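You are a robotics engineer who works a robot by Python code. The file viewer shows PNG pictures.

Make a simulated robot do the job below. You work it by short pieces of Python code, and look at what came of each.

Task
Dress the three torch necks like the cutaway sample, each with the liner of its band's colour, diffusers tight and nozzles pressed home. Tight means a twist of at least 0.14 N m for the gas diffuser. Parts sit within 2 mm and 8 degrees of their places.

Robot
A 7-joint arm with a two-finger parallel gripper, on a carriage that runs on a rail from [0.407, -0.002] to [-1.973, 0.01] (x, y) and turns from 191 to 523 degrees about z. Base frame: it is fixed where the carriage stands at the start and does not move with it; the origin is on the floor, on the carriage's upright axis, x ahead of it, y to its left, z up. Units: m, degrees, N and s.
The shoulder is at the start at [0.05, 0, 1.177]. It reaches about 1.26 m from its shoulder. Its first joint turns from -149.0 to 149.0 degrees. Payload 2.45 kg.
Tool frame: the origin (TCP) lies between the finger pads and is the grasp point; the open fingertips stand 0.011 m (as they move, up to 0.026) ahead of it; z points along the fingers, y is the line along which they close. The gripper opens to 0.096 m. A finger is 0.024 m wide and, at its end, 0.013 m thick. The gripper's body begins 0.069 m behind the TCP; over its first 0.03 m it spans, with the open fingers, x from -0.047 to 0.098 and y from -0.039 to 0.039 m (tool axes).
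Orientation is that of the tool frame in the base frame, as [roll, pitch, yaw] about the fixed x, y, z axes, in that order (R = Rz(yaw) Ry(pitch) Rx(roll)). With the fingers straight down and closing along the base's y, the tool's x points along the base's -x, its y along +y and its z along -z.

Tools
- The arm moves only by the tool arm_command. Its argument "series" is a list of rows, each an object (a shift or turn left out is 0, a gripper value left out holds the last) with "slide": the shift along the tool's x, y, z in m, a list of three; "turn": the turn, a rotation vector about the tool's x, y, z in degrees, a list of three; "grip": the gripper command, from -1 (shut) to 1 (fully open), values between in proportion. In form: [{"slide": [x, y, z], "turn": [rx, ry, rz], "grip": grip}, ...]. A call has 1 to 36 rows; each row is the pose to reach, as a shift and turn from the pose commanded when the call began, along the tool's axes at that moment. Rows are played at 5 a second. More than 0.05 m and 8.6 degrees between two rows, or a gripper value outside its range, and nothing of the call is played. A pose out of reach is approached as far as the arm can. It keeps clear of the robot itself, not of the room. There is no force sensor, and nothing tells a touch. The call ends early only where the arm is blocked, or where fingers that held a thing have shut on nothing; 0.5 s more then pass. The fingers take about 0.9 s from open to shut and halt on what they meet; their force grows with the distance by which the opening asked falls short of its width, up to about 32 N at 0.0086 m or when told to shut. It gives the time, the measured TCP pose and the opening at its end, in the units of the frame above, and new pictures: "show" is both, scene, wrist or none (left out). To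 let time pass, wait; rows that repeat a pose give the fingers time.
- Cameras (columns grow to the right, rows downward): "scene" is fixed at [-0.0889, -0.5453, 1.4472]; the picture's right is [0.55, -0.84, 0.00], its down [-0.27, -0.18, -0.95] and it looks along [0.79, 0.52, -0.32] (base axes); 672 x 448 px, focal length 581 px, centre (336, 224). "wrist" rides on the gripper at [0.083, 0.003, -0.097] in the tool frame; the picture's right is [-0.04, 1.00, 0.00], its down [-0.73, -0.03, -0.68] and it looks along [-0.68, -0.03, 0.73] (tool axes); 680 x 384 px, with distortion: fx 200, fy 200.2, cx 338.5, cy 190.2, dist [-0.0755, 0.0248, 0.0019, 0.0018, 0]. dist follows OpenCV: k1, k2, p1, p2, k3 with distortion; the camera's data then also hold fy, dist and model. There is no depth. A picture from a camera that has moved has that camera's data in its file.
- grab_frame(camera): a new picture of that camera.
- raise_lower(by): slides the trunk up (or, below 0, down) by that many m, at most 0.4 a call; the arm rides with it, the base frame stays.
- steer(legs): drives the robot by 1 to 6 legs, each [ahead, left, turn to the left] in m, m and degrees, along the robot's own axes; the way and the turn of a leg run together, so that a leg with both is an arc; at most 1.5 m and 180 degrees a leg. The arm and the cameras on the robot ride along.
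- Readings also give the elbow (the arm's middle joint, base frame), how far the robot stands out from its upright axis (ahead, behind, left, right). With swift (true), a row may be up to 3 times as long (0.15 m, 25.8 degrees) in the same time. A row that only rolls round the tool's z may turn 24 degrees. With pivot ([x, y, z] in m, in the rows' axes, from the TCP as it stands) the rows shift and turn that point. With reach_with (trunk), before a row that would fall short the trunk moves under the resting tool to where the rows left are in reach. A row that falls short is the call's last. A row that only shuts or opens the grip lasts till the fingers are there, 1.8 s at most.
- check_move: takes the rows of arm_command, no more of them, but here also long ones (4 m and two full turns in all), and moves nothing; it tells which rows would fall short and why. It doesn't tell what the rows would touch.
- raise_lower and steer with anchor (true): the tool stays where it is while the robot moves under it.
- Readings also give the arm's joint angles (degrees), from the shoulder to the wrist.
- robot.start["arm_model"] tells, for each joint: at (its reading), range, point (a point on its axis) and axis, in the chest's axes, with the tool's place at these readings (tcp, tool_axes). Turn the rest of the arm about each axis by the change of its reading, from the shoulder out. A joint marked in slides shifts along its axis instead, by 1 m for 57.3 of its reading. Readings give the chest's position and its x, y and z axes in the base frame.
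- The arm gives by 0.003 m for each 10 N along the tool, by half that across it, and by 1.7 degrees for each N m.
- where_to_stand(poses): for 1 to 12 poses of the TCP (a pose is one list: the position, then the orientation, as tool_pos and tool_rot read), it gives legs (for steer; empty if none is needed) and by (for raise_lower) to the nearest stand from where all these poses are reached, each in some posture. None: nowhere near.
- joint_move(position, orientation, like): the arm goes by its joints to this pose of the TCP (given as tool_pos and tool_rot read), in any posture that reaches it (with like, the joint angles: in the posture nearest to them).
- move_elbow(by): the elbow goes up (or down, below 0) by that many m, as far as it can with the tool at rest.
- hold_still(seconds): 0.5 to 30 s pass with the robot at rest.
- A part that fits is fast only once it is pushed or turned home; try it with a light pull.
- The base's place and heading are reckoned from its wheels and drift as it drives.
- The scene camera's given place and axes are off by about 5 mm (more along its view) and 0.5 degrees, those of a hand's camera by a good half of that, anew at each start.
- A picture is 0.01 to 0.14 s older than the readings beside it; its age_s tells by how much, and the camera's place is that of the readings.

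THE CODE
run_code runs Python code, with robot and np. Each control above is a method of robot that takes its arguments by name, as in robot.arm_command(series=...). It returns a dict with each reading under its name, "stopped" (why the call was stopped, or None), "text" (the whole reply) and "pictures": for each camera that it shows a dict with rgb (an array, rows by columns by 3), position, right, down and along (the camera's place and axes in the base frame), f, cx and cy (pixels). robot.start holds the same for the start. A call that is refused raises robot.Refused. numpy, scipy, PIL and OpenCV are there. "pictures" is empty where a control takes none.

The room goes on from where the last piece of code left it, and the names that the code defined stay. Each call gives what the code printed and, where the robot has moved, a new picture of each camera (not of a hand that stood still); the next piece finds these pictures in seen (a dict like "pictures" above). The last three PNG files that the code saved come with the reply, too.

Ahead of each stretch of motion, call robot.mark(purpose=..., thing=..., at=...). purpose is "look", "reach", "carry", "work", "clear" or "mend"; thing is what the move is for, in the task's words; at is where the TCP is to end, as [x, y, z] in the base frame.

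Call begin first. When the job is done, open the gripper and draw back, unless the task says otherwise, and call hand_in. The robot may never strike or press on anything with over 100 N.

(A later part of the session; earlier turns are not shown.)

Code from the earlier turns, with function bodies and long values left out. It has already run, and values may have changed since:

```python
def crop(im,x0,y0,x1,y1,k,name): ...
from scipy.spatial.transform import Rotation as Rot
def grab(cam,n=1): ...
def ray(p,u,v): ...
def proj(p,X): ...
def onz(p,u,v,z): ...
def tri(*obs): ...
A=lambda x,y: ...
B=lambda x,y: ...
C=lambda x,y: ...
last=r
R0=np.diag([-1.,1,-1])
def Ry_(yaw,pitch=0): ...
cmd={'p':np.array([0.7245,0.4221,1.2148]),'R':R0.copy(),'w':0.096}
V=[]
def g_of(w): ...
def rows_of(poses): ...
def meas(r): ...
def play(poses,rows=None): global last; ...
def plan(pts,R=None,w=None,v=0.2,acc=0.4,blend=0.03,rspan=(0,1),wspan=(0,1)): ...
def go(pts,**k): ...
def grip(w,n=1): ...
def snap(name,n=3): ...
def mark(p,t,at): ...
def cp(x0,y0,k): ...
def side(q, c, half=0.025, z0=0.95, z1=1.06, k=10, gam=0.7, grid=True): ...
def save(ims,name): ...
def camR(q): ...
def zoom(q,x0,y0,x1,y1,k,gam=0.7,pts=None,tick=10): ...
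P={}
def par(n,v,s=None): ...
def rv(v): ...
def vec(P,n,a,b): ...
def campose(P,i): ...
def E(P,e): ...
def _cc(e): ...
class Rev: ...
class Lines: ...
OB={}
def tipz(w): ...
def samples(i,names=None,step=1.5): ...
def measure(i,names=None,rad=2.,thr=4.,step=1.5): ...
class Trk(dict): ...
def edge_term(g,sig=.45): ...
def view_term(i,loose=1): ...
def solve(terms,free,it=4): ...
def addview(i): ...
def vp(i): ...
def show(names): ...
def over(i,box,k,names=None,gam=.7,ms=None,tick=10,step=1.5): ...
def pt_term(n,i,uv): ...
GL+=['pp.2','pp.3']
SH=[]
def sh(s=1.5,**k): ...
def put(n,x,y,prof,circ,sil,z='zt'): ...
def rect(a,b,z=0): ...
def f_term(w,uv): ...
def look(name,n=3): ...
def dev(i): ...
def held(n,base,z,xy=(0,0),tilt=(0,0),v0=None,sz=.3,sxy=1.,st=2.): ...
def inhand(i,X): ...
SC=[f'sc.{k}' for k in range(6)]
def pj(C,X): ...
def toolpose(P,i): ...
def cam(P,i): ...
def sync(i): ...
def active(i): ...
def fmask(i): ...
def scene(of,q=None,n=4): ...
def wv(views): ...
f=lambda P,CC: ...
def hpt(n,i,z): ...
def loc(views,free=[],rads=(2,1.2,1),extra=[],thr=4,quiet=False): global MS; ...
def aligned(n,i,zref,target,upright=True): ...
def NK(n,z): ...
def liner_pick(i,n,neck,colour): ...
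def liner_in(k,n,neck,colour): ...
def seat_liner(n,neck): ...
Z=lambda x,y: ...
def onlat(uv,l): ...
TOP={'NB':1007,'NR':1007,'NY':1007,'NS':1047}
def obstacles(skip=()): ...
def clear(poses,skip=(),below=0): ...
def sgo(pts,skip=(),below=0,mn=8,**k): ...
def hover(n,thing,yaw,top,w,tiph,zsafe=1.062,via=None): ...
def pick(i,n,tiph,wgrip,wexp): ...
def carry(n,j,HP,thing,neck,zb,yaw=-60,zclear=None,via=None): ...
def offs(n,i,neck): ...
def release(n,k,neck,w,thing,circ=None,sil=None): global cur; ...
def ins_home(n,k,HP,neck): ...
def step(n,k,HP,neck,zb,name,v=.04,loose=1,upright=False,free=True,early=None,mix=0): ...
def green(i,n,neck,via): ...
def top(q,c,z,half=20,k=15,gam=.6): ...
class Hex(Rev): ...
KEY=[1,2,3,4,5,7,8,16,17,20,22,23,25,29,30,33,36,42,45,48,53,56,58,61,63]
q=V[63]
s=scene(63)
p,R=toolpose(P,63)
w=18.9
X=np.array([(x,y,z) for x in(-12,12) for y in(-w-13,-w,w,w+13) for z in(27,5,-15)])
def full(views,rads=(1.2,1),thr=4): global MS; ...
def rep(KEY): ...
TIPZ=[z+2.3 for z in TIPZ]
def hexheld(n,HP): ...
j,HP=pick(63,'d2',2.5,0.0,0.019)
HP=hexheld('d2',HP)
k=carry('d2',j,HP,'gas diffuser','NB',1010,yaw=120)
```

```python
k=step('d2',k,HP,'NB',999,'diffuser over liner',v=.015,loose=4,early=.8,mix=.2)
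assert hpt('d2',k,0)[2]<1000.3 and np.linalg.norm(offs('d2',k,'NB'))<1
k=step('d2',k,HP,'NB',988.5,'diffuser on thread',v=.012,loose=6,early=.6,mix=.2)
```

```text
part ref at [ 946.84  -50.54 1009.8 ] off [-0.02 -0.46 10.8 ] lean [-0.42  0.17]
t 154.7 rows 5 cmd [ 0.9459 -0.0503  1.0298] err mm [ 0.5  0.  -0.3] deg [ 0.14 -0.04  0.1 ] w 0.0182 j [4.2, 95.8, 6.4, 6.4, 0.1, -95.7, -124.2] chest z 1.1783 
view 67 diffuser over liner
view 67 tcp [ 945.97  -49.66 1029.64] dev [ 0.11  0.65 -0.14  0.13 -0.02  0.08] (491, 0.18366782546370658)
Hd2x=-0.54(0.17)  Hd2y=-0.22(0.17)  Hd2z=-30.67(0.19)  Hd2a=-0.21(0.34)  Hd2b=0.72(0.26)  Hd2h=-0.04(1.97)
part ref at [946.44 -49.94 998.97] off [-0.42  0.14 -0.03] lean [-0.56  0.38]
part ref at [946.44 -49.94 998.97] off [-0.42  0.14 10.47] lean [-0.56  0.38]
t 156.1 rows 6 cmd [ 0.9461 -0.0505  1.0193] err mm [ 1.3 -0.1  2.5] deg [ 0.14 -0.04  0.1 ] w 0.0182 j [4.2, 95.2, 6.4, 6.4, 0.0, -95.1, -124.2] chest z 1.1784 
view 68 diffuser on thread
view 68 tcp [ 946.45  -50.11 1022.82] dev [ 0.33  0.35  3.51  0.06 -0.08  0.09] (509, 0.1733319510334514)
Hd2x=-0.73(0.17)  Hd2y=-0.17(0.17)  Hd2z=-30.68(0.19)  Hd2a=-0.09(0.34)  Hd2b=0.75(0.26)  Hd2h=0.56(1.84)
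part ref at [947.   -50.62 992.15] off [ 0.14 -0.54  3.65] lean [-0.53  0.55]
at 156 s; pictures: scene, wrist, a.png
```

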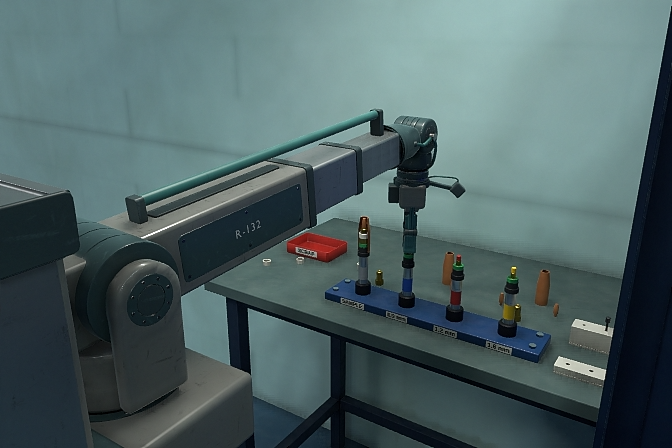

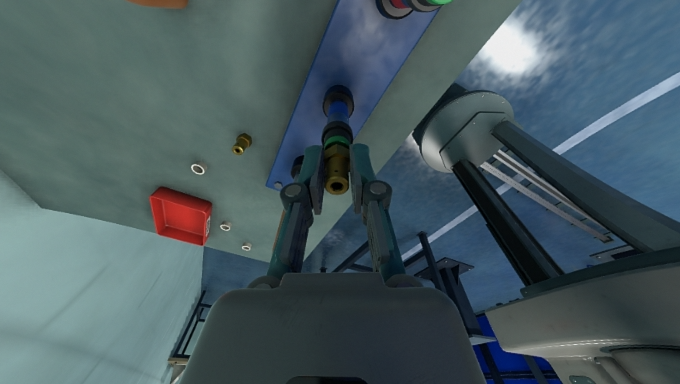

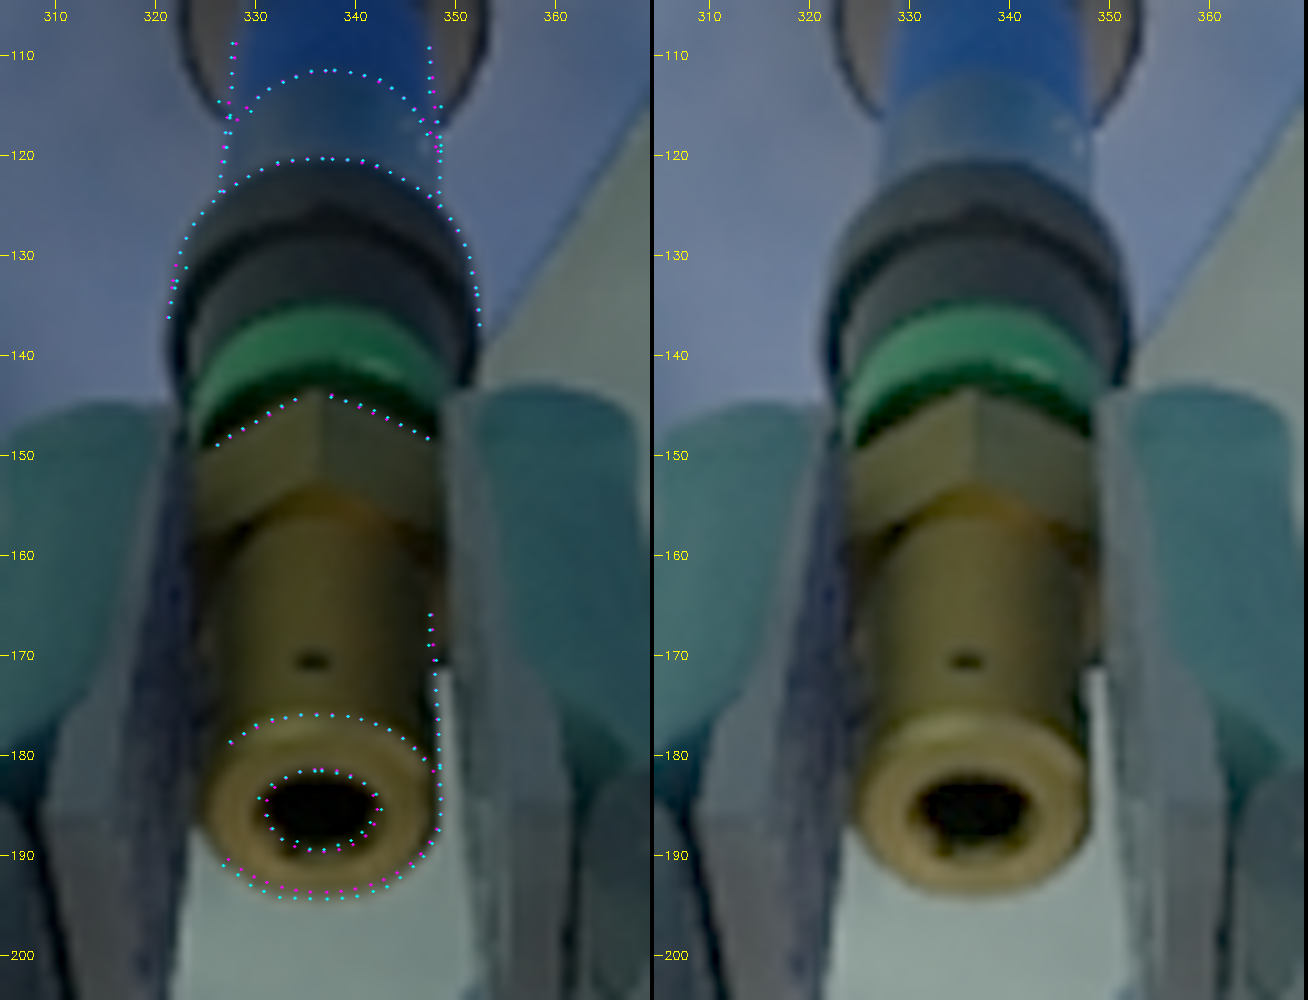

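```python
def yaw_of(R): H=R@R0; return float(np.degrees(np.arctan2(H[1,0],H[0,0])))
def roll(deg,dz=0,w=None,per=20,ease=True):
    n=int(np.ceil(abs(deg)/per)); w=cmd['w'] if w is None else w
    st=np.ones(n)
    if ease and n>2: st=np.r_[.5,np.ones(n-1),.5]
    u=np.cumsum(st)/st.sum()
    rows=[{'slide':[0,0,float(dz*a/1e3)],'turn':[0,0,float(deg*a)],'grip':g_of(w)} for a in u]
    ps=[(cmd['p']+cmd['R'][:,2]*dz*a/1e3,cmd['R']@rv([0,0,deg*a]),w) for a in u]
    return play(ps,rows)
def dlook(n,neck,name='screwing'):
    i=look(name); V[i]['loose']=8; solve([view_term(i)],vp(i),2)
    loc([i],quiet=True); loc([i],['H'+n+'x','H'+n+'y','H'+n+'h'],rads=(1.2,1),thr=3)
    print('yaw',round(yaw_of(toolpose(P,i)[1]),2),'part',np.round(hpt(n,i,0)-NK(neck,0),2))
    save([over(i,(305,115,370,205),8,ms=MS),zoom(V[i],305,115,370,205,8,gam=.55)],'a.png')
    return i
mark('work','gas diffuser',cmd['p'])
roll(120)
k=dlook('d2','NB')
```

```text
t 158.2 rows 7 cmd [ 0.9461 -0.0505  1.0193] err mm [ 1.4 -0.1  2.1] deg [-0.2 -0.   0.3] w 0.0182 j [4.2, 95.1, 6.4, 6.4, -0.1, -95.1, -4.4] chest z 1.1783 
view 69 screwing
view 69 tcp [ 947.12  -49.79 1022.21] dev [ 0.99  0.67  2.9  -0.08 -0.06  0.32] (1374, 0.14226701061071362)
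Hd2x=-0.74(0.08)  Hd2y=-0.19(0.07)  Hd2h=1.43(2.13)
yaw 0.32 part [ -0.45   0.06 991.53]
at 158 s; pictures: scene, wrist, a.png
```

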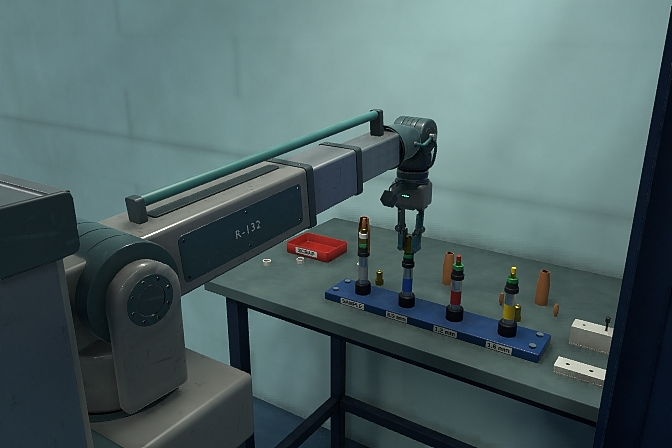

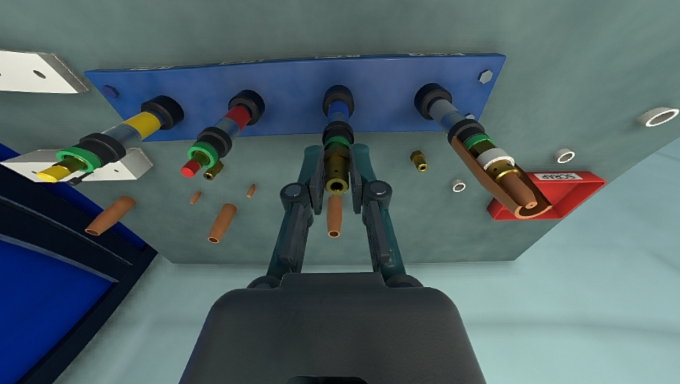

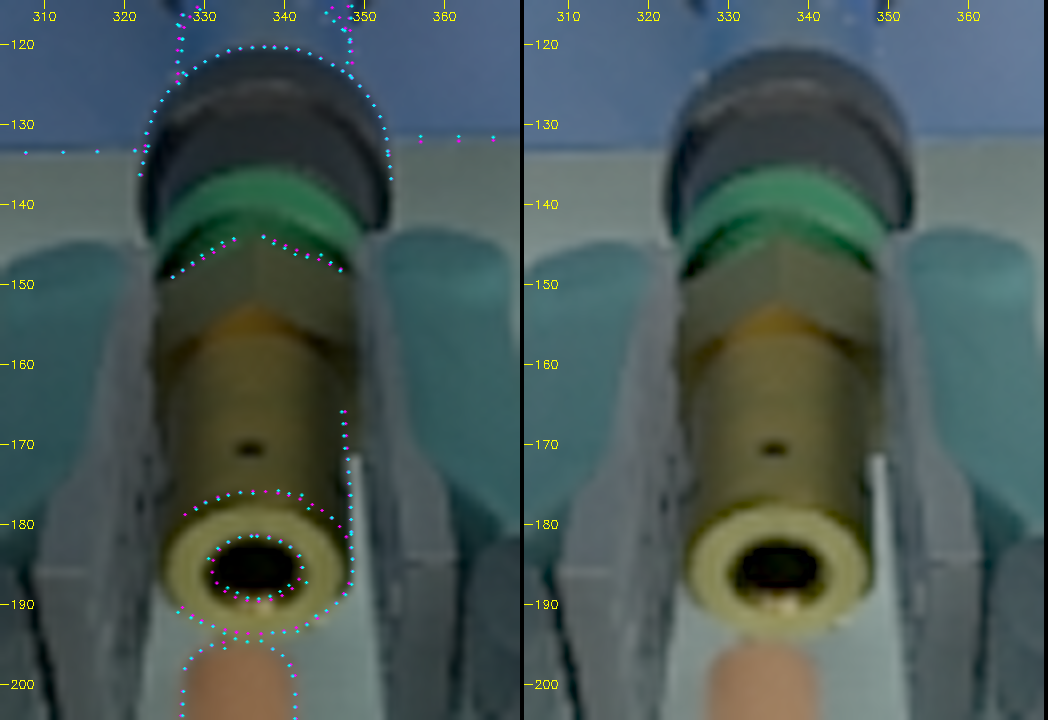

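```python
roll(165,dz=0,per=23)
k=dlook('d2','NB')
```

```text
t 160.6 rows 9 cmd [ 0.9461 -0.0505  1.0193] err mm [0.1 0.7 3.8] deg [0.1  0.03 0.2 ] w 0.0182 j [4.2, 95.1, 6.4, 6.4, 0.0, -95.1, 160.7] chest z 1.1783 
view 70 screwing
view 70 tcp [ 946.58  -50.37 1021.62] dev [ 0.45  0.09  2.3   0.04 -0.05  0.18] (807, 0.17304489863125982)
Hd2x=-0.69(0.06)  Hd2y=-0.18(0.07)  Hd2h=0.59(1.78)
yaw -164.82 part [  0.36   0.09 990.94]
at 161 s; pictures: scene, wrist, a.png
```

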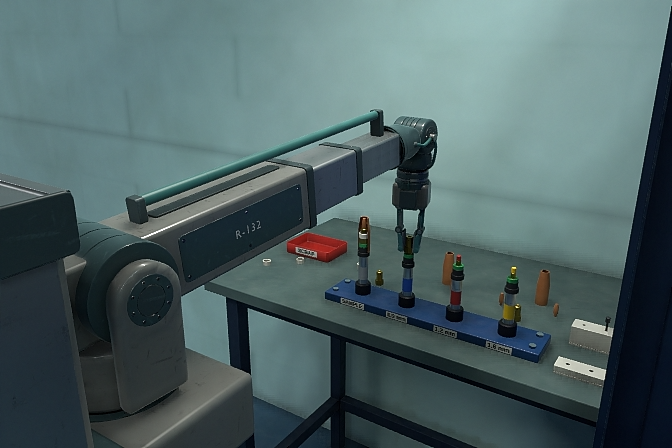

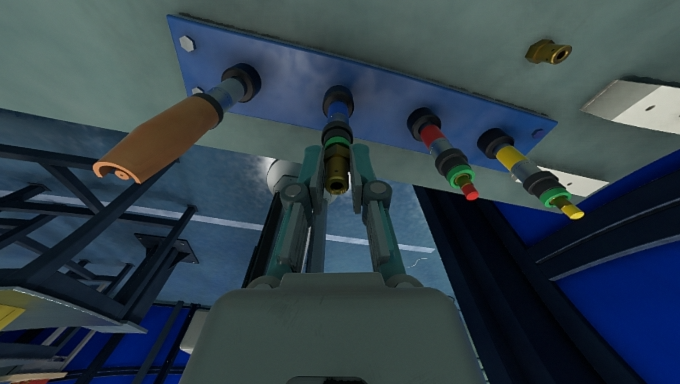

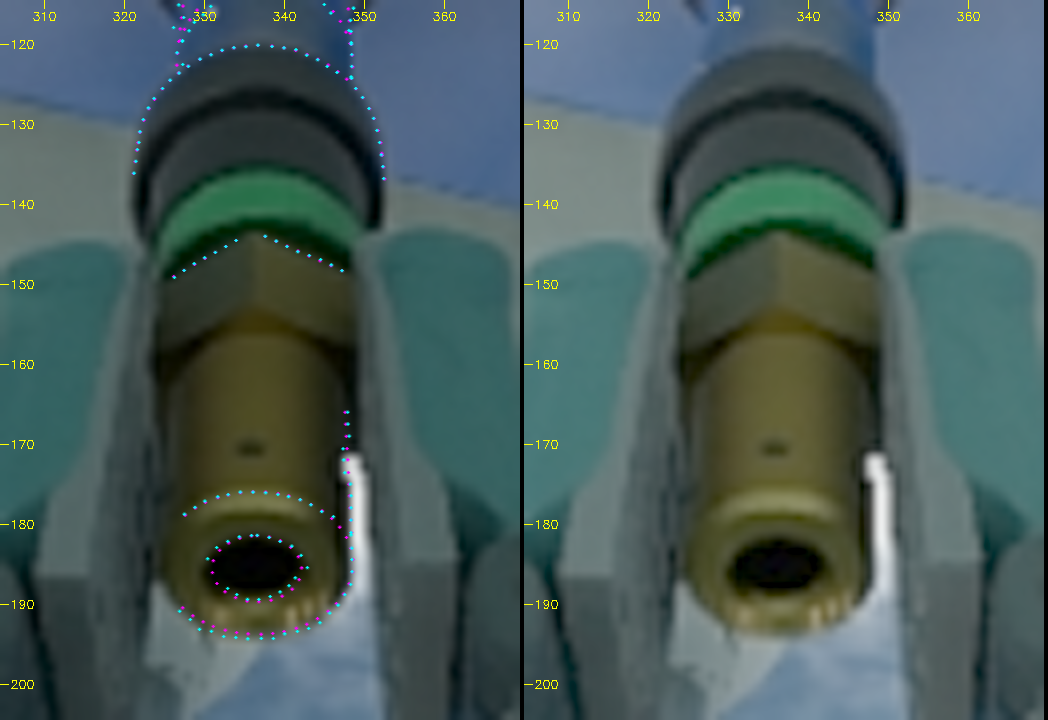

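```python
go([cmd['p']+[0,0,.0042]],v=.02,acc=.1)
k=dlook('d2','NB')
```

```text
t 161.3 rows 3 cmd [ 0.9461 -0.0505  1.0235] err mm [ 0.2  0.6 -0.4] deg [0.1  0.03 0.1 ] w 0.0182 j [4.3, 95.2, 6.4, 6.4, 0.0, -95.2, 160.8] chest z 1.1781 
view 71 screwing
view 71 tcp [ 946.61  -50.41 1021.62] dev [ 0.48  0.05 -1.9   0.07  0.01  0.07] (807, 0.1693063615360616)
Hd2x=-0.70(0.06)  Hd2y=-0.21(0.07)  Hd2h=0.57(1.79)
yaw -164.93 part [  0.36   0.1  990.94]
at 161 s; pictures: scene, wrist, a.png
```

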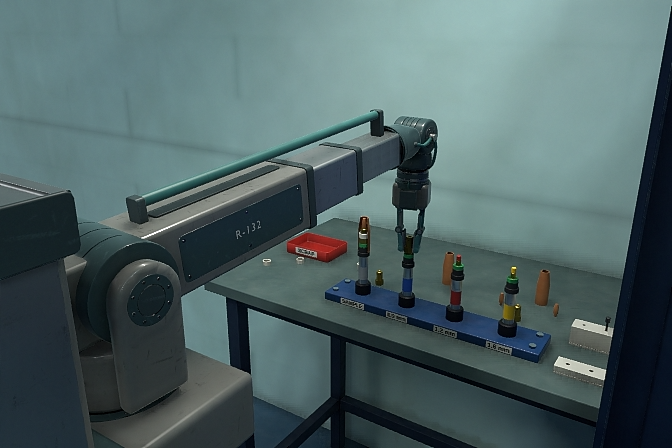

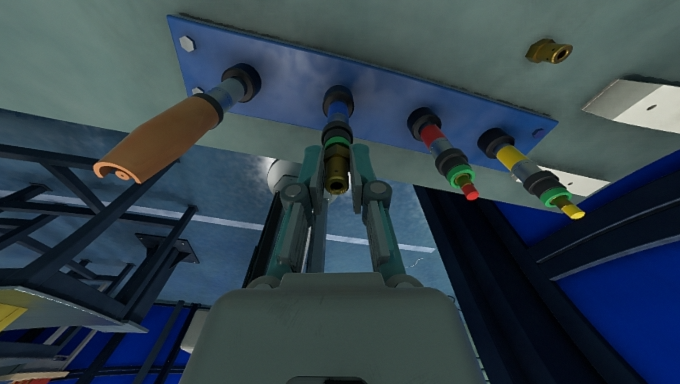

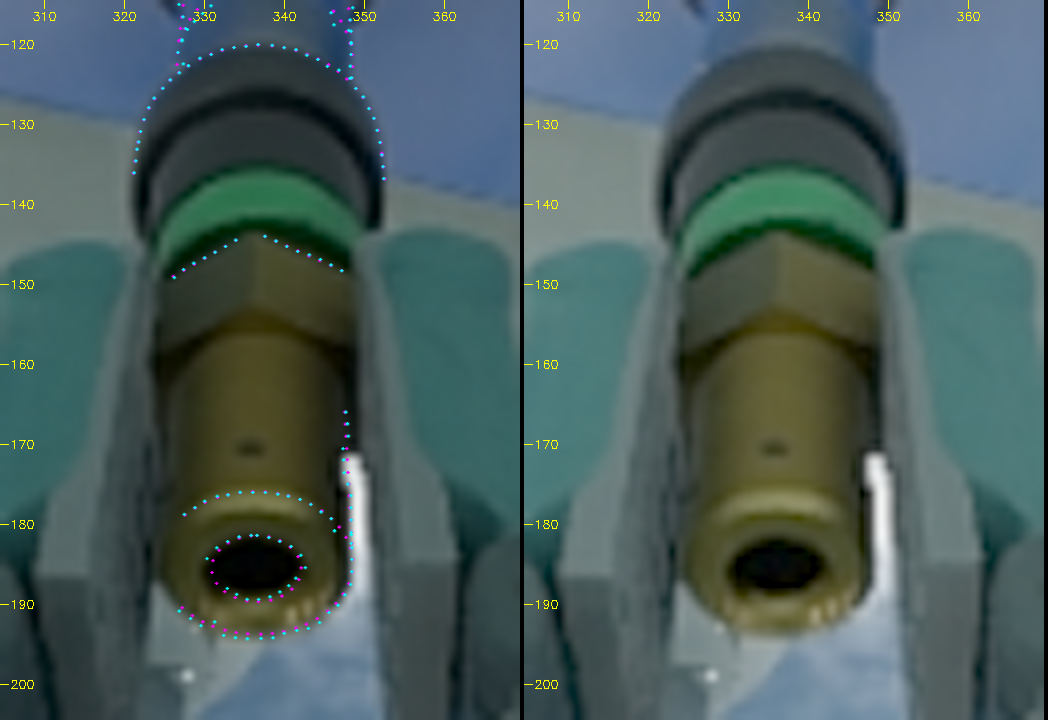

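```python
def rewind(n,k,neck,deg=300):
    z=hpt(n,k,0)[2]; t=(NK(neck,z+31.0)-[.7,.5,.2])/1e3
    sl=[float(x) for x in cmd['R'].T@(t-cmd['p'])]; R0_=cmd['R']
    m=int(np.ceil(deg/23.5)); st=np.r_[.5,np.ones(m-1),.5]; u=np.cumsum(st)/st.sum()
    seq=[(0,.031)]+[(a,.031) for a in u]+[(1,.031),(1,0.)]
    play([(t,R0_@rv([0,0,-deg*a]),w) for a,w in seq],[{'slide':sl,'turn':[0,0,float(-deg*a)],'grip':g_of(w)} for a,w in seq])
    i=look('regrip'); V[i]['loose']=3; OB['H'+n].v1=i-1; loc([i],quiet=True); OB['H'+n].v1=1e9
    h=inhand(i,NK(neck,z)); par('H'+n+'z',h[2],.2); par('H'+n+'x',h[0],.5); par('H'+n+'a',.001,.3); par('H'+n+'b',.001,.3); print('regrip',h)
    assert last['gripper_width']<.0195
    return i
for _ in range(2):
    k=rewind('d2',k,'NB'); roll(300,dz=1.4,per=23.5); k=dlook('d2','NB')
    if hpt('d2',k,0)[2]<988.6: break
```

```text
t 165.6 rows 17 cmd [ 0.9462 -0.0506  1.0217] err mm [0.1 0.6 1.5] deg [ 0.28 -0.14  0.1 ] w 0.0182 j [4.3, 95.1, 6.4, 6.4, 0.3, -95.0, -139.4] chest z 1.1783 
view 72 regrip
regrip [ -0.452   -0.2948 -30.6474]
t 169.1 rows 14 cmd [ 0.9462 -0.0506  1.0203] err mm [ 0.5  0.7 -0.3] deg [0.04 0.22 0.1 ] w 0.0182 j [4.3, 95.0, 6.4, 6.4, 0.1, -95.1, 160.6] chest z 1.1783 
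view 73 screwing
view 73 tcp [ 946.78  -50.39 1020.48] dev [0.63 0.2  0.14 0.13 0.1  0.22] (800, 0.1777155101448325)
Hd2x=-0.26(0.07)  Hd2y=-0.20(0.07)  Hd2h=0.68(2.07)
yaw -164.78 part [  0.07   0.03 989.83]
t 173.6 rows 17 cmd [ 0.9462 -0.0506  1.0206] err mm [ 0.6  0.7 -0.5] deg [0.07 0.21 0.1 ] w 0.0182 j [4.3, 95.0, 6.4, 6.4, 0.1, -95.3, -139.3] chest z 1.1783 
view 74 regrip
regrip [ -0.4206  -0.3918 -30.7518]
t 177.1 rows 14 cmd [ 0.9462 -0.0506  1.0192] err mm [1.8 1.  1.2] deg [ 0.03 -0.1  -0.  ] w 0.0182 j [4.2, 94.9, 6.4, 6.4, 0.0, -94.9, 160.8] chest z 1.1783 
view 75 screwing
view 75 tcp [ 946.71  -50.3  1019.55] dev [ 0.55  0.28  0.32 -0.02 -0.1   0.03] (803, 0.16816999532215243)
Hd2x=-0.21(0.07)  Hd2y=-0.12(0.07)  Hd2h=0.58(1.87)
yaw -164.97 part [  0.08  -0.06 988.8 ]
at 177 s; pictures: scene, wrist, a.png
```

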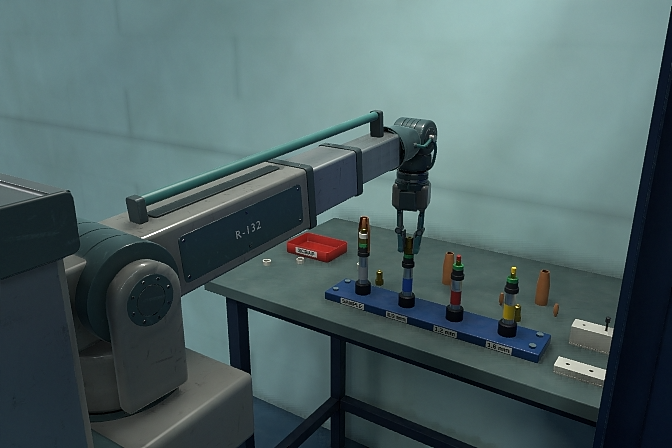

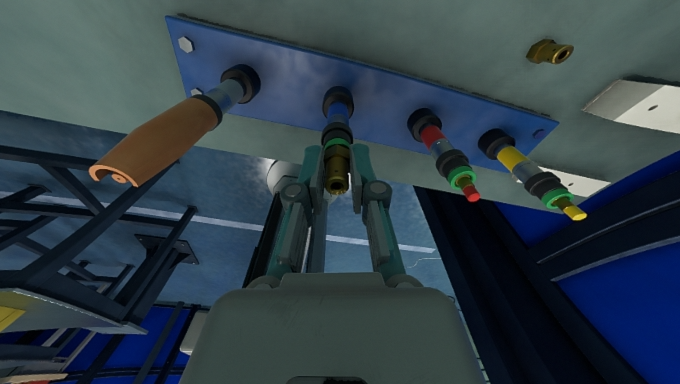

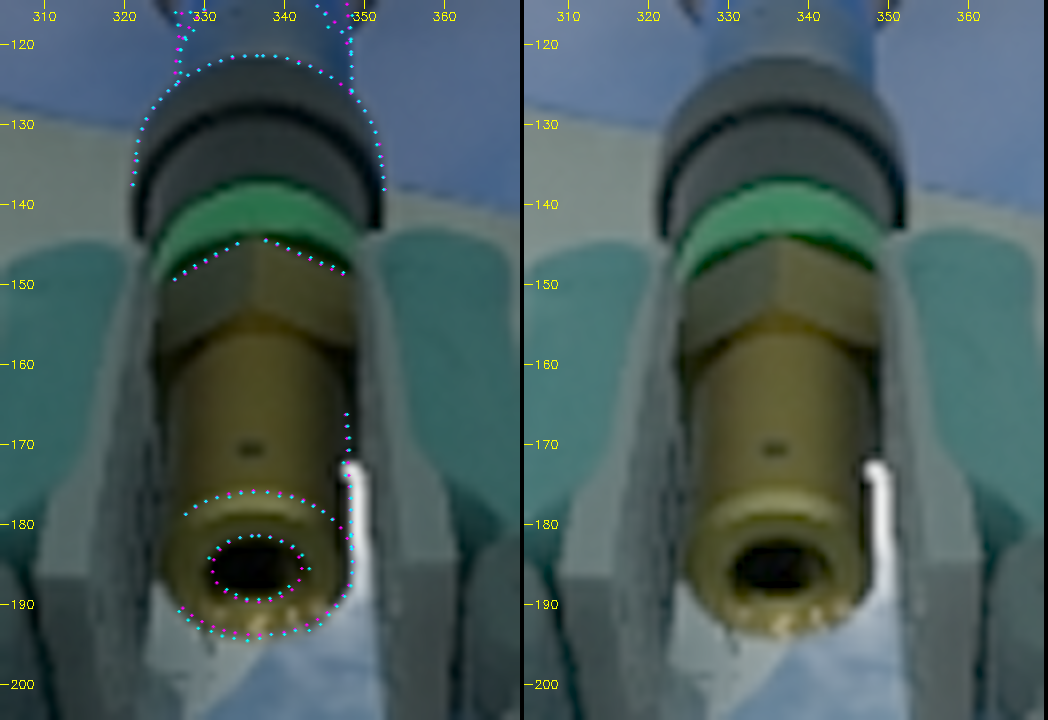

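```python
k=rewind('d2',k,'NB'); roll(300,dz=1.1,per=23.5); k=dlook('d2','NB'); TURN=1185
save([side(V[69],NK('NS',0)/1e3,half=.017,z0=.95,z1=1.055,k=9),side(V[2],NK('NS',0)/1e3,half=.017,z0=.95,z1=1.055,k=9),side(V[69],NK('NR',0)/1e3,half=.017,z0=.95,z1=1.055,k=9),side(V[63],NK('NR',0)/1e3,half=.017,z0=.95,z1=1.055,k=9),side(V[1],NK('NS',0)/1e3,half=.017,z0=.95,z1=1.055,k=9)],'b.png')
```

```text
t 181.8 rows 17 cmd [ 0.9462 -0.0506  1.0196] err mm [1.7 1.  0.8] deg [0.07 0.07 0.1 ] w 0.0182 j [4.3, 95.0, 6.4, 6.4, 0.1, -95.0, -139.4] chest z 1.1783 
view 76 regrip
regrip [ -0.5236  -0.3412 -30.7342]
t 185.3 rows 14 cmd [ 0.9462 -0.0506  1.0185] err mm [ 0.8  0.4 -0.2] deg [-0.05  0.19  0.1 ] w 0.0182 j [4.2, 94.9, 6.4, 6.4, 0.0, -95.0, 160.7] chest z 1.1783 
view 77 screwing
view 77 tcp [ 946.71  -50.39 1018.37] dev [ 0.55  0.2  -0.13  0.02  0.17  0.15] (800, 0.18026492689937995)
Hd2x=-0.21(0.07)  Hd2y=-0.16(0.07)  Hd2h=0.65(2.03)
yaw -164.85 part [ -0.09  -0.08 987.64]
at 185 s; pictures: scene, wrist, a.png, b.png
```

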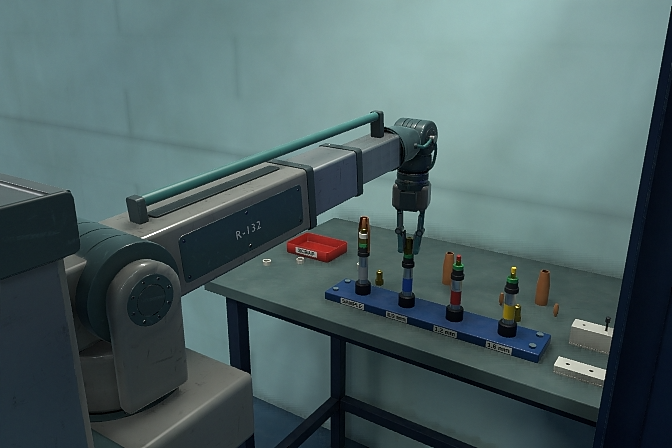

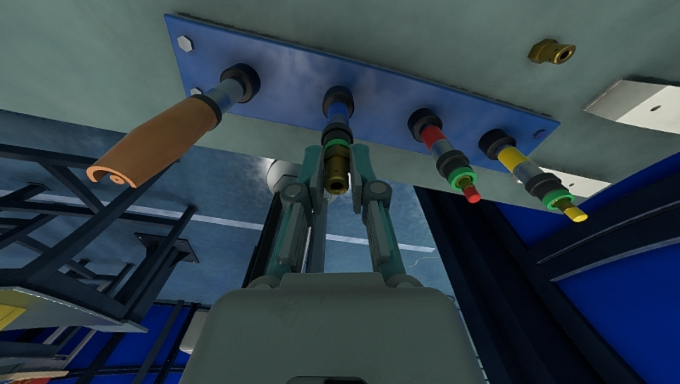

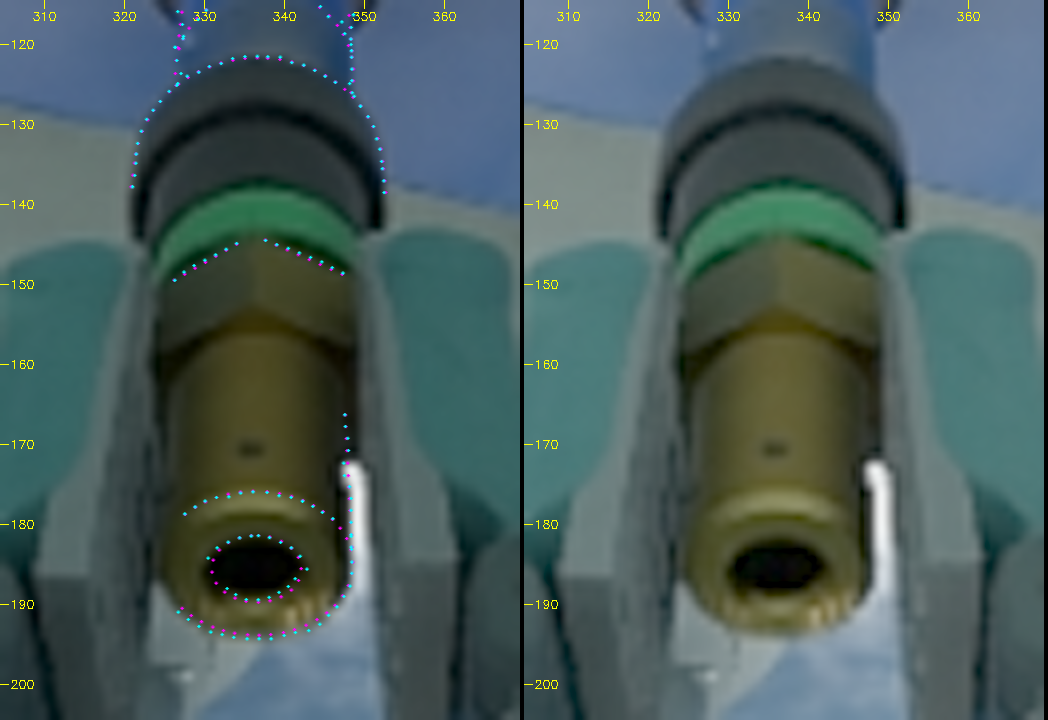

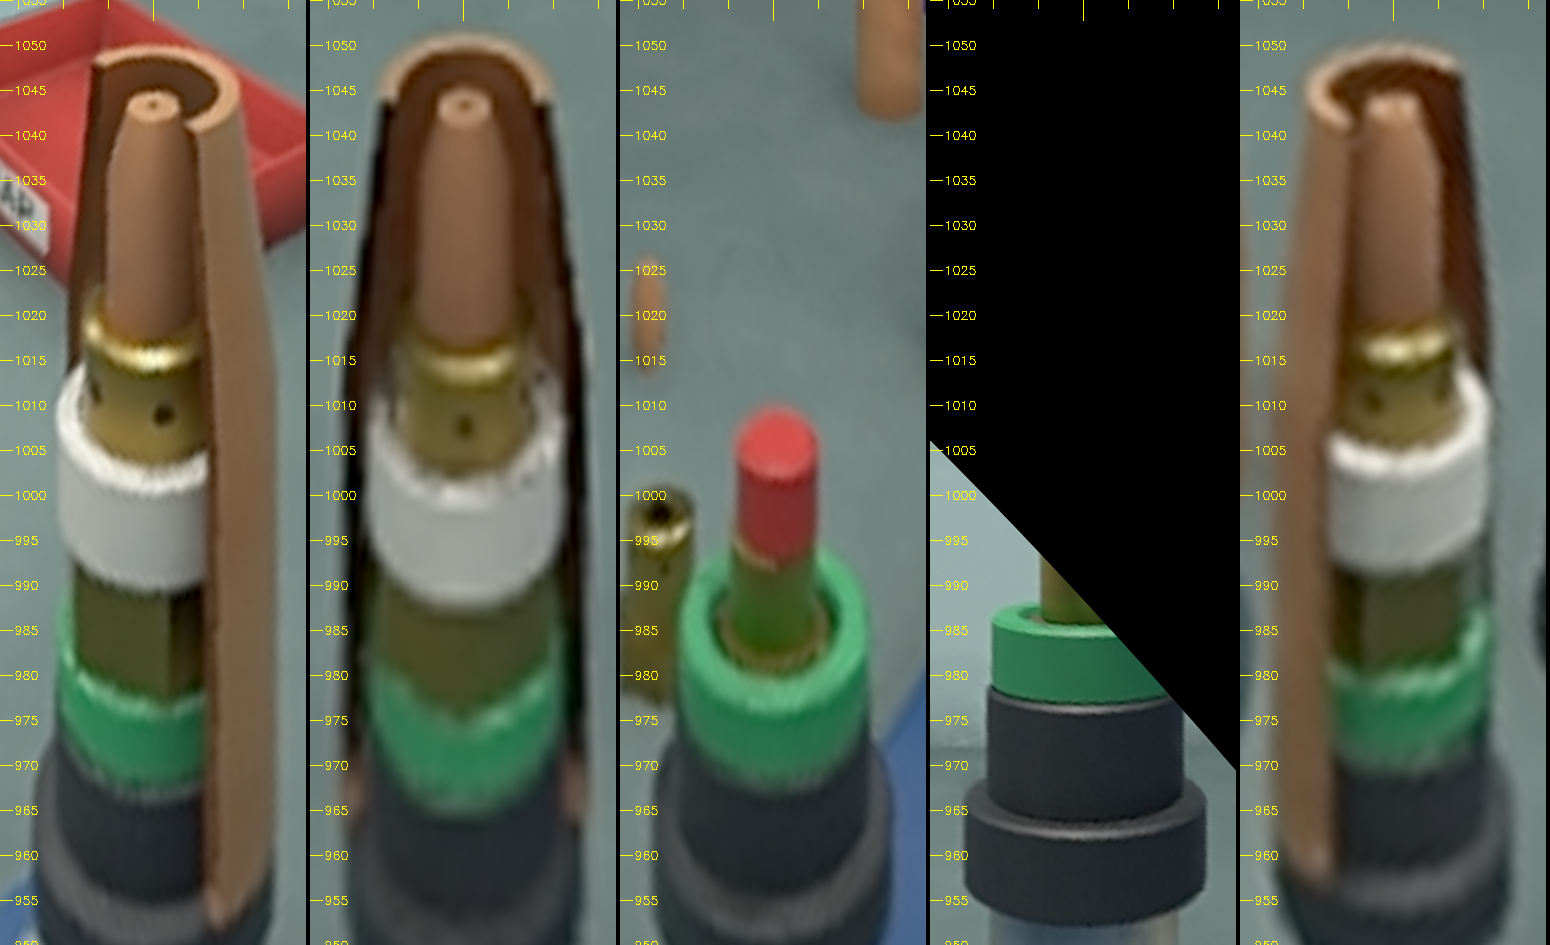

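```python
def lag(r): p,R=meas(r); return float(Rot.from_matrix(R@cmd['R'].T).as_rotvec(degrees=True)[2])
k=rewind('d2',k,'NB'); w0=last['gripper_width']; done=0
for d in [60]+[24]*10:
    r=roll(d,dz=d*1.1/300,per=20 if d>30 else 12,ease=d>30); done+=d
    if lag(r)>.45 or r['gripper_width']>w0+.00025: break
print('turned',done)
k=dlook('d2','NB')
```

```text
t 189.8 rows 17 cmd [ 0.9462 -0.0506  1.0184] err mm [ 0.8  0.3 -0.2] deg [ 0.  -0.   0.3] w 0.0182 j [4.3, 94.9, 6.4, 6.4, 0.1, -94.8, -139.3] chest z 1.1783 
view 78 regrip
regrip [ -0.3078  -0.3642 -30.6944]
t 191.3 rows 4 cmd [ 0.9462 -0.0506  1.0182] err mm [ 0.7  0.2 -0.2] deg [-0.03 -0.1   0.2 ] w 0.0182 j [4.3, 94.8, 6.4, 6.4, 0.0, -94.8, -79.3] chest z 1.1783 
t 192.3 rows 2 cmd [ 0.9462 -0.0506  1.0181] err mm [ 0.6  0.3 -0.2] deg [-0.06 -0.08  0.1 ] w 0.0182 j [4.2, 94.8, 6.4, 6.4, 0.0, -94.8, -55.3] chest z 1.1783 
t 193.3 rows 2 cmd [ 0.9462 -0.0506  1.018 ] err mm [ 0.6  0.3 -0.2] deg [-0.04 -0.13  0.1 ] w 0.0182 j [4.2, 94.8, 6.4, 6.4, -0.1, -94.8, -31.2] chest z 1.1783 
t 194.3 rows 2 cmd [ 0.9462 -0.0506  1.018 ] err mm [1.  1.  0.5] deg [-0.01  0.1  -0.  ] w 0.0182 j [4.2, 94.8, 6.4, 6.4, -0.1, -94.8, -7.1] chest z 1.1783 
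t 195.3 rows 2 cmd [ 0.9462 -0.0506  1.0179] err mm [1.  1.1 0.5] deg [-0.09  0.04 -0.  ] w 0.0182 j [4.2, 94.8, 6.4, 6.4, -0.1, -94.8, 16.8] chest z 1.1783 
t 196.3 rows 2 cmd [ 0.9462 -0.0506  1.0178] err mm [1.1 1.1 0.5] deg [-0.07  0.07  0.3 ] w 0.0182 j [4.2, 94.8, 6.4, 6.4, -0.1, -94.9, 40.7] chest z 1.1783 
t 197.3 rows 2 cmd [ 0.9462 -0.0506  1.0177] err mm [1.1 1.1 0.6] deg [-0.   0.   0.2] w 0.0182 j [4.2, 94.8, 6.4, 6.4, 0.0, -94.9, 64.7] chest z 1.1783 
t 198.3 rows 2 cmd [ 0.9462 -0.0506  1.0176] err mm [1.2 1.1 0.6] deg [0.1  0.09 0.2 ] w 0.0182 j [4.2, 94.8, 6.4, 6.4, 0.0, -94.9, 88.6] chest z 1.1783 
t 199.3 rows 2 cmd [ 0.9462 -0.0506  1.0175] err mm [1.2 1.1 0.6] deg [0.05 0.09 0.2 ] w 0.0182 j [4.2, 94.8, 6.4, 6.4, 0.0, -94.9, 112.7] chest z 1.1783 
t 200.3 rows 2 cmd [ 0.9462 -0.0506  1.0174] err mm [1.3 1.1 0.6] deg [0.15 0.13 0.6 ] w 0.0182 j [4.2, 94.8, 6.4, 6.4, 0.0, -94.8, 136.2] chest z 1.1783 
turned 276
view 79 screwing
view 79 tcp [ 946.91  -50.42 1017.52] dev [0.75 0.16 0.09 0.07 0.07 0.65] (974, 0.18733557613373042)
Hd2x=0.12(0.07)  Hd2y=-0.06(0.07)  Hd2h=0.87(2.29)
yaw -140.35 part [ -0.12  -0.33 986.82]
at 200 s; pictures: scene, wrist, a.png
```

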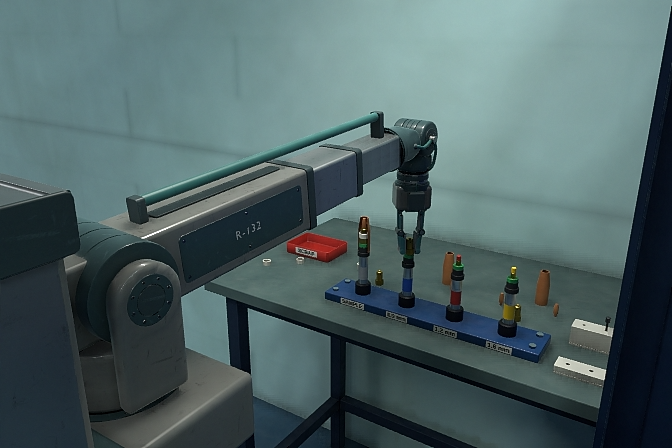

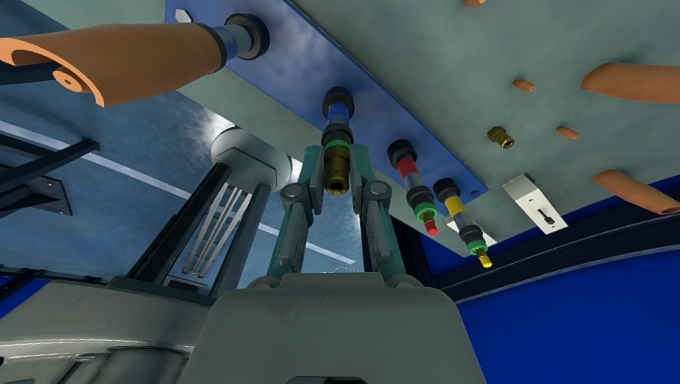

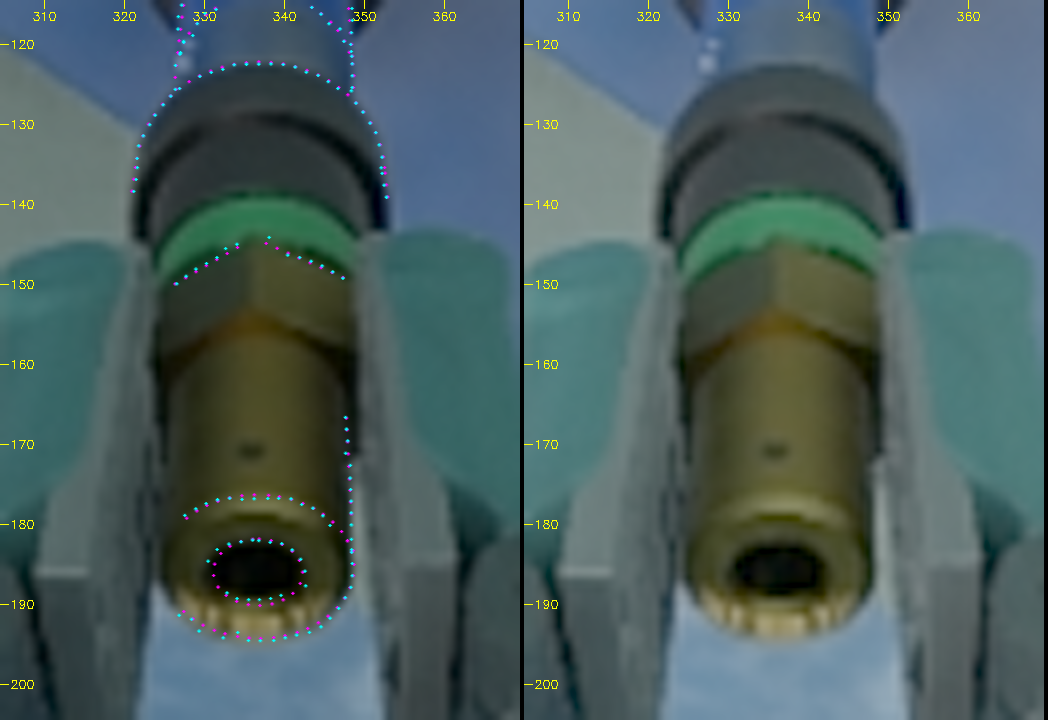

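```python
roll(6,per=3,ease=False); k=dlook('d2','NB')
```

```text
t 201.1 rows 2 cmd [ 0.9462 -0.0506  1.0174] err mm [1.3 1.1 0.6] deg [0.11 0.19 0.8 ] w 0.0182 j [4.2, 94.8, 6.4, 6.4, 0.0, -94.8, 142.1] chest z 1.1783 
view 80 screwing
view 80 tcp [ 946.9   -50.37 1017.55] dev [0.74 0.21 0.13 0.09 0.03 0.73] (923, 0.16494212475302428)
Hd2x=0.13(0.07)  Hd2y=-0.13(0.07)  Hd2h=1.18(2.33)
yaw -146.27 part [ -0.15  -0.21 986.86]
at 201 s; pictures: scene, wrist, a.png
```

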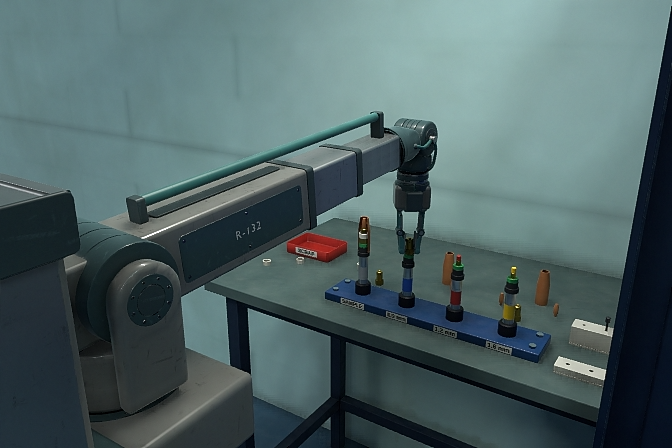

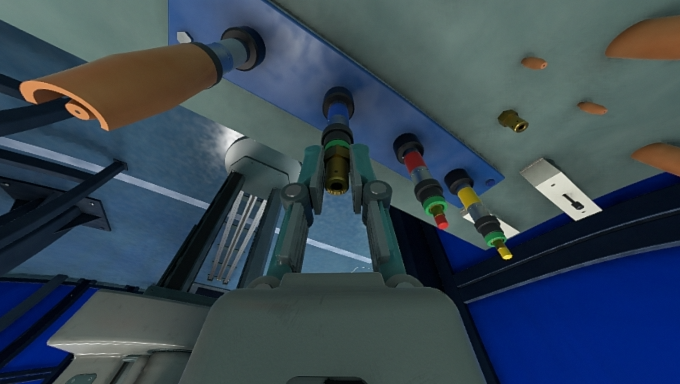

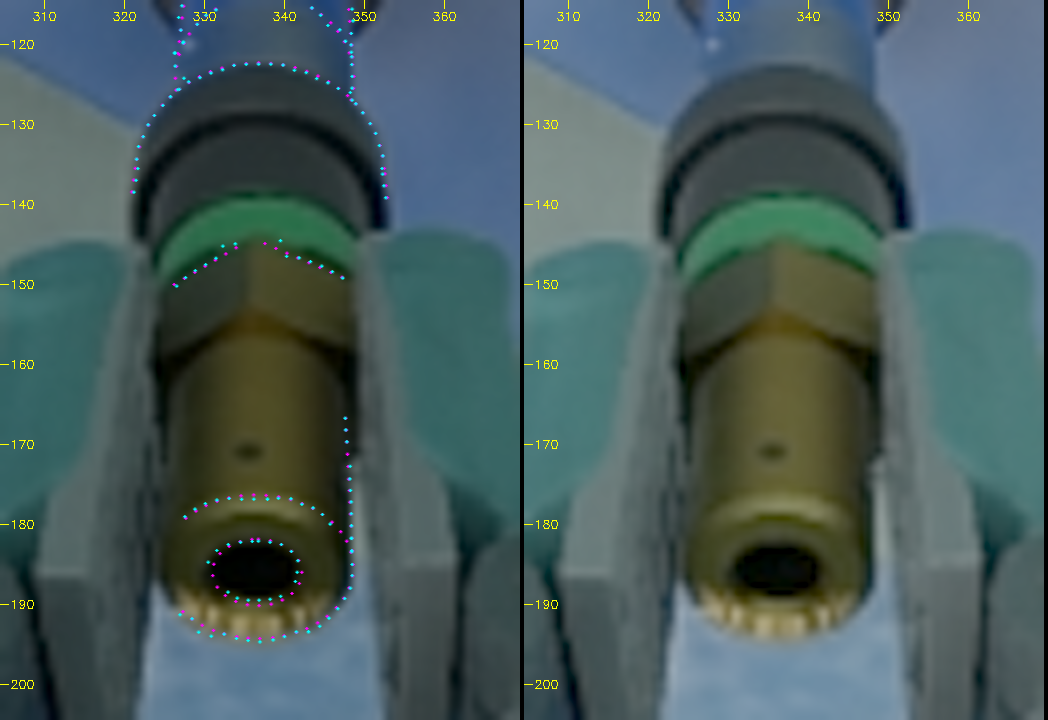

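```python
def plan(pts,R=None,w=None,v=0.2,acc=0.4,blend=0.03,rspan=(0,1),wspan=(0,1)):
    Q=[cmd['p']]+[np.array(p,float) for p in pts]
    R=cmd['R'] if R is None else R; w=cmd['w'] if w is None else w
    D=[Q[0]]
    for i in range(1,len(Q)-1):
        a,b=Q[i-1]-Q[i],Q[i+1]-Q[i]; la,lb=np.linalg.norm(a),np.linalg.norm(b)
        s=Q[i]+a/la*min(blend,la*.5); e=Q[i]+b/lb*min(blend,lb*.5)
        for t in np.linspace(0,1,15): D.append((1-t)**2*s+2*t*(1-t)*Q[i]+t*t*e)
    D.append(Q[-1]); D=np.array(D)
    s=np.r_[0,np.cumsum(np.linalg.norm(np.diff(D,axis=0),axis=1))]; L=max(s[-1],1e-9)
    r_=Rot.from_matrix(cmd['R'].T@R).as_rotvec(); lim=8.4
    if np.linalg.norm(r_[:2])<1e-9: lim=16; r_=np.radians([0,0,uyaw(cmd['R'])-uyaw(R)])
    vv=min(v,np.sqrt(L*acc)); T=L/vv+vv/acc; fa=vv/acc/T
    n=max(1,int(np.ceil(T*5)))
    while True:
        t=np.arange(1,n+1)/n; vm=1/(1-fa)
        u=np.where(t<fa,vm*t*t/(2*fa),np.where(t>1-fa,1-vm*(1-t)**2/(2*fa),vm*(t-fa/2)))
        ur=np.clip((u-rspan[0])/(rspan[1]-rspan[0]),0,1); uw=np.clip((u-wspan[0])/(wspan[1]-wspan[0]),0,1)
        if np.max(np.diff(np.r_[0,ur]))*np.degrees(np.linalg.norm(r_))<lim and np.max(np.diff(np.r_[0,u]))*L<0.049: break
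        n+=1
    return [(np.array([np.interp(ui*L,s,D[:,k]) for k in range(3)]),cmd['R']@Rot.from_rotvec(r_*a).as_matrix(),cmd['w']+(w-cmd['w'])*b) for ui,a,b in zip(u,ur,uw)]
def uyaw(R): y=yaw_of(R); return y-360 if y>155 else y
mark('clear','gas diffuser',cmd['p']); release('d2',k,'NB',0.038,'gas diffuser',circ=[3,4],sil=[2]); TOP['NB']=1020; OB['Sd2'].pol={4:1}
i=hover('d1','gas diffuser',P['d1h']-60,33,0.038,2.5,zsafe=1.068)
```

```text
t 201.9 rows 1 cmd [ 0.9462 -0.0506  1.0174] err mm [1.3 1.1 0.6] deg [-0.05  0.08  0.1 ] w 0.0377 j [4.2, 94.8, 6.4, 6.4, 0.0, -94.8, 142.7] chest z 1.1783 
clear [(20, ('finger', 'NS')), (23, ('finger', 'plate')), (31, ('knuckle', 'NS')), (39, ('body', 'NS'))]
Traceback (most recent call last):
  File "code54", line 24, in <module>
    i=hover('d1','gas diffuser',P['d1h']-60,33,0.038,2.5,zsafe=1.068)
  File "code28", line 42, in hover
    sgo([[p0[0],p0[1],zsafe]]+(via or [])+[[t[0],t[1],zsafe if not via else 0.99],t],skip=(n,cur),R=Ry_(yaw),w=w,rspan=(.15,.75),wspan=(.15,.75),blend=.03)
    ~~~^^^^^^^^^^^^^^^^^^^^^^^^^^^^^^^^^^^^^^^^^^^^^^^^^^^^^^^^^^^^^^^^^^^^^^^^^^^^^^^^^^^^^^^^^^^^^^^^^^^^^^^^^^^^^^^^^^^^^^^^^^^^^^^^^^^^^^^^^^^^^^^^^^^^
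  File "code28", line 33, in sgo
    for i in range(0,len(ps),36): r=play(ps[i:i+36])
                                    ~~~~^^^^^^^^^^^^
  File "code5", line 16, in play
    r=robot.arm_command(series=rows or rows_of(poses))
Refused: row 4 steps farther than a row can; nothing moved
at 202 s; pictures: scene, wrist
```

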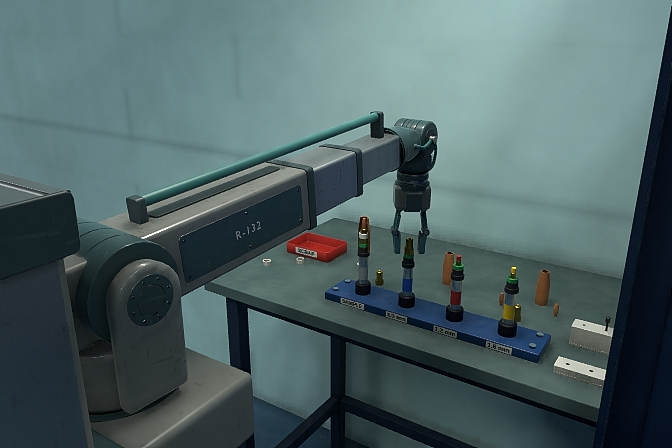

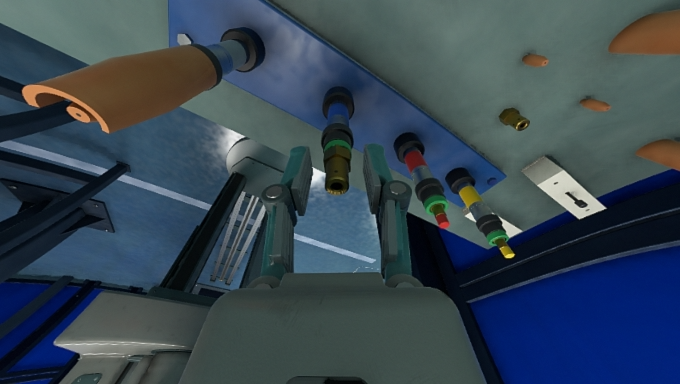

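```python
import inspect
def plan(pts,R=None,w=None,v=0.2,acc=0.4,blend=0.03,rspan=(0,1),wspan=(0,1)):
    Q=[cmd['p']]+[np.array(p,float) for p in pts]
    R=cmd['R'] if R is None else R; w=cmd['w'] if w is None else w
    D=[Q[0]]
    for i in range(1,len(Q)-1):
        a,b=Q[i-1]-Q[i],Q[i+1]-Q[i]; la,lb=np.linalg.norm(a),np.linalg.norm(b)
        s=Q[i]+a/la*min(blend,la*.5); e=Q[i]+b/lb*min(blend,lb*.5)
        for t in np.linspace(0,1,15): D.append((1-t)**2*s+2*t*(1-t)*Q[i]+t*t*e)
    D.append(Q[-1]); D=np.array(D)
    s=np.r_[0,np.cumsum(np.linalg.norm(np.diff(D,axis=0),axis=1))]; L=max(s[-1],1e-9)
    r_=Rot.from_matrix(cmd['R'].T@R).as_rotvec()
    if np.linalg.norm(r_[:2])<1e-9: r_=np.radians([0,0,uyaw(cmd['R'])-uyaw(R)])
    if np.degrees(np.linalg.norm(r_))>65: rspan=RSP
    vv=min(v,np.sqrt(L*acc)); T=L/vv+vv/acc; ta=vv/acc
    n=max(1,int(np.ceil(T*5)))
    while True:
        fa=min(.5,ta/T if n<=np.ceil(T*5) else ta/(n/5))
        t=np.arange(1,n+1)/n; vm=1/(1-fa)
        u=np.where(t<fa,vm*t*t/(2*fa),np.where(t>1-fa,1-vm*(1-t)**2/(2*fa),vm*(t-fa/2)))
        ur=np.clip((t-rspan[0])/(rspan[1]-rspan[0]),0,1); uw=np.clip((u-wspan[0])/(wspan[1]-wspan[0]),0,1)
        if np.max(np.diff(np.r_[0,ur]))*np.degrees(np.linalg.norm(r_))<8.5 and np.max(np.diff(np.r_[0,u]))*L<0.049: break
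        n+=1
    return [(np.array([np.interp(ui*L,s,D[:,k]) for k in range(3)]),cmd['R']@Rot.from_rotvec(r_*a).as_matrix(),cmd['w']+(w-cmd['w'])*b) for ui,a,b in zip(u,ur,uw)]
RSP=(.04,.9)
i=hover('d1','gas diffuser',P['d1h']-60,33,0.038,2.5,zsafe=1.072)
```

```text
clear [(20, ('finger', 'NS')), (23, ('finger', 'plate')), (35, ('knuckle', 'NS')), (39, ('body', 'NS'))]
t 205.0 rows 12 cmd [1.0428 0.0703 0.9174] err mm [0.5 0.9 0.7] deg [-0.29 -0.09 -0.04] w 0.0377 j [-5.3, 86.8, 9.2, 9.2, -0.2, -86.7, 78.7] chest z 1.1783 
view 81 over d1
view 81 tcp [1043.33   70.93  917.73] dev [ 0.56  0.63  0.31 -0.11 -0.12  0.  ] (564, 0.13831324267766826)
d1x=1043.61(0.07)  d1y=70.76(0.09)
in hand [  0.1529   0.1602 -37.3103]
at 205 s; pictures: scene, wrist, a.png
```

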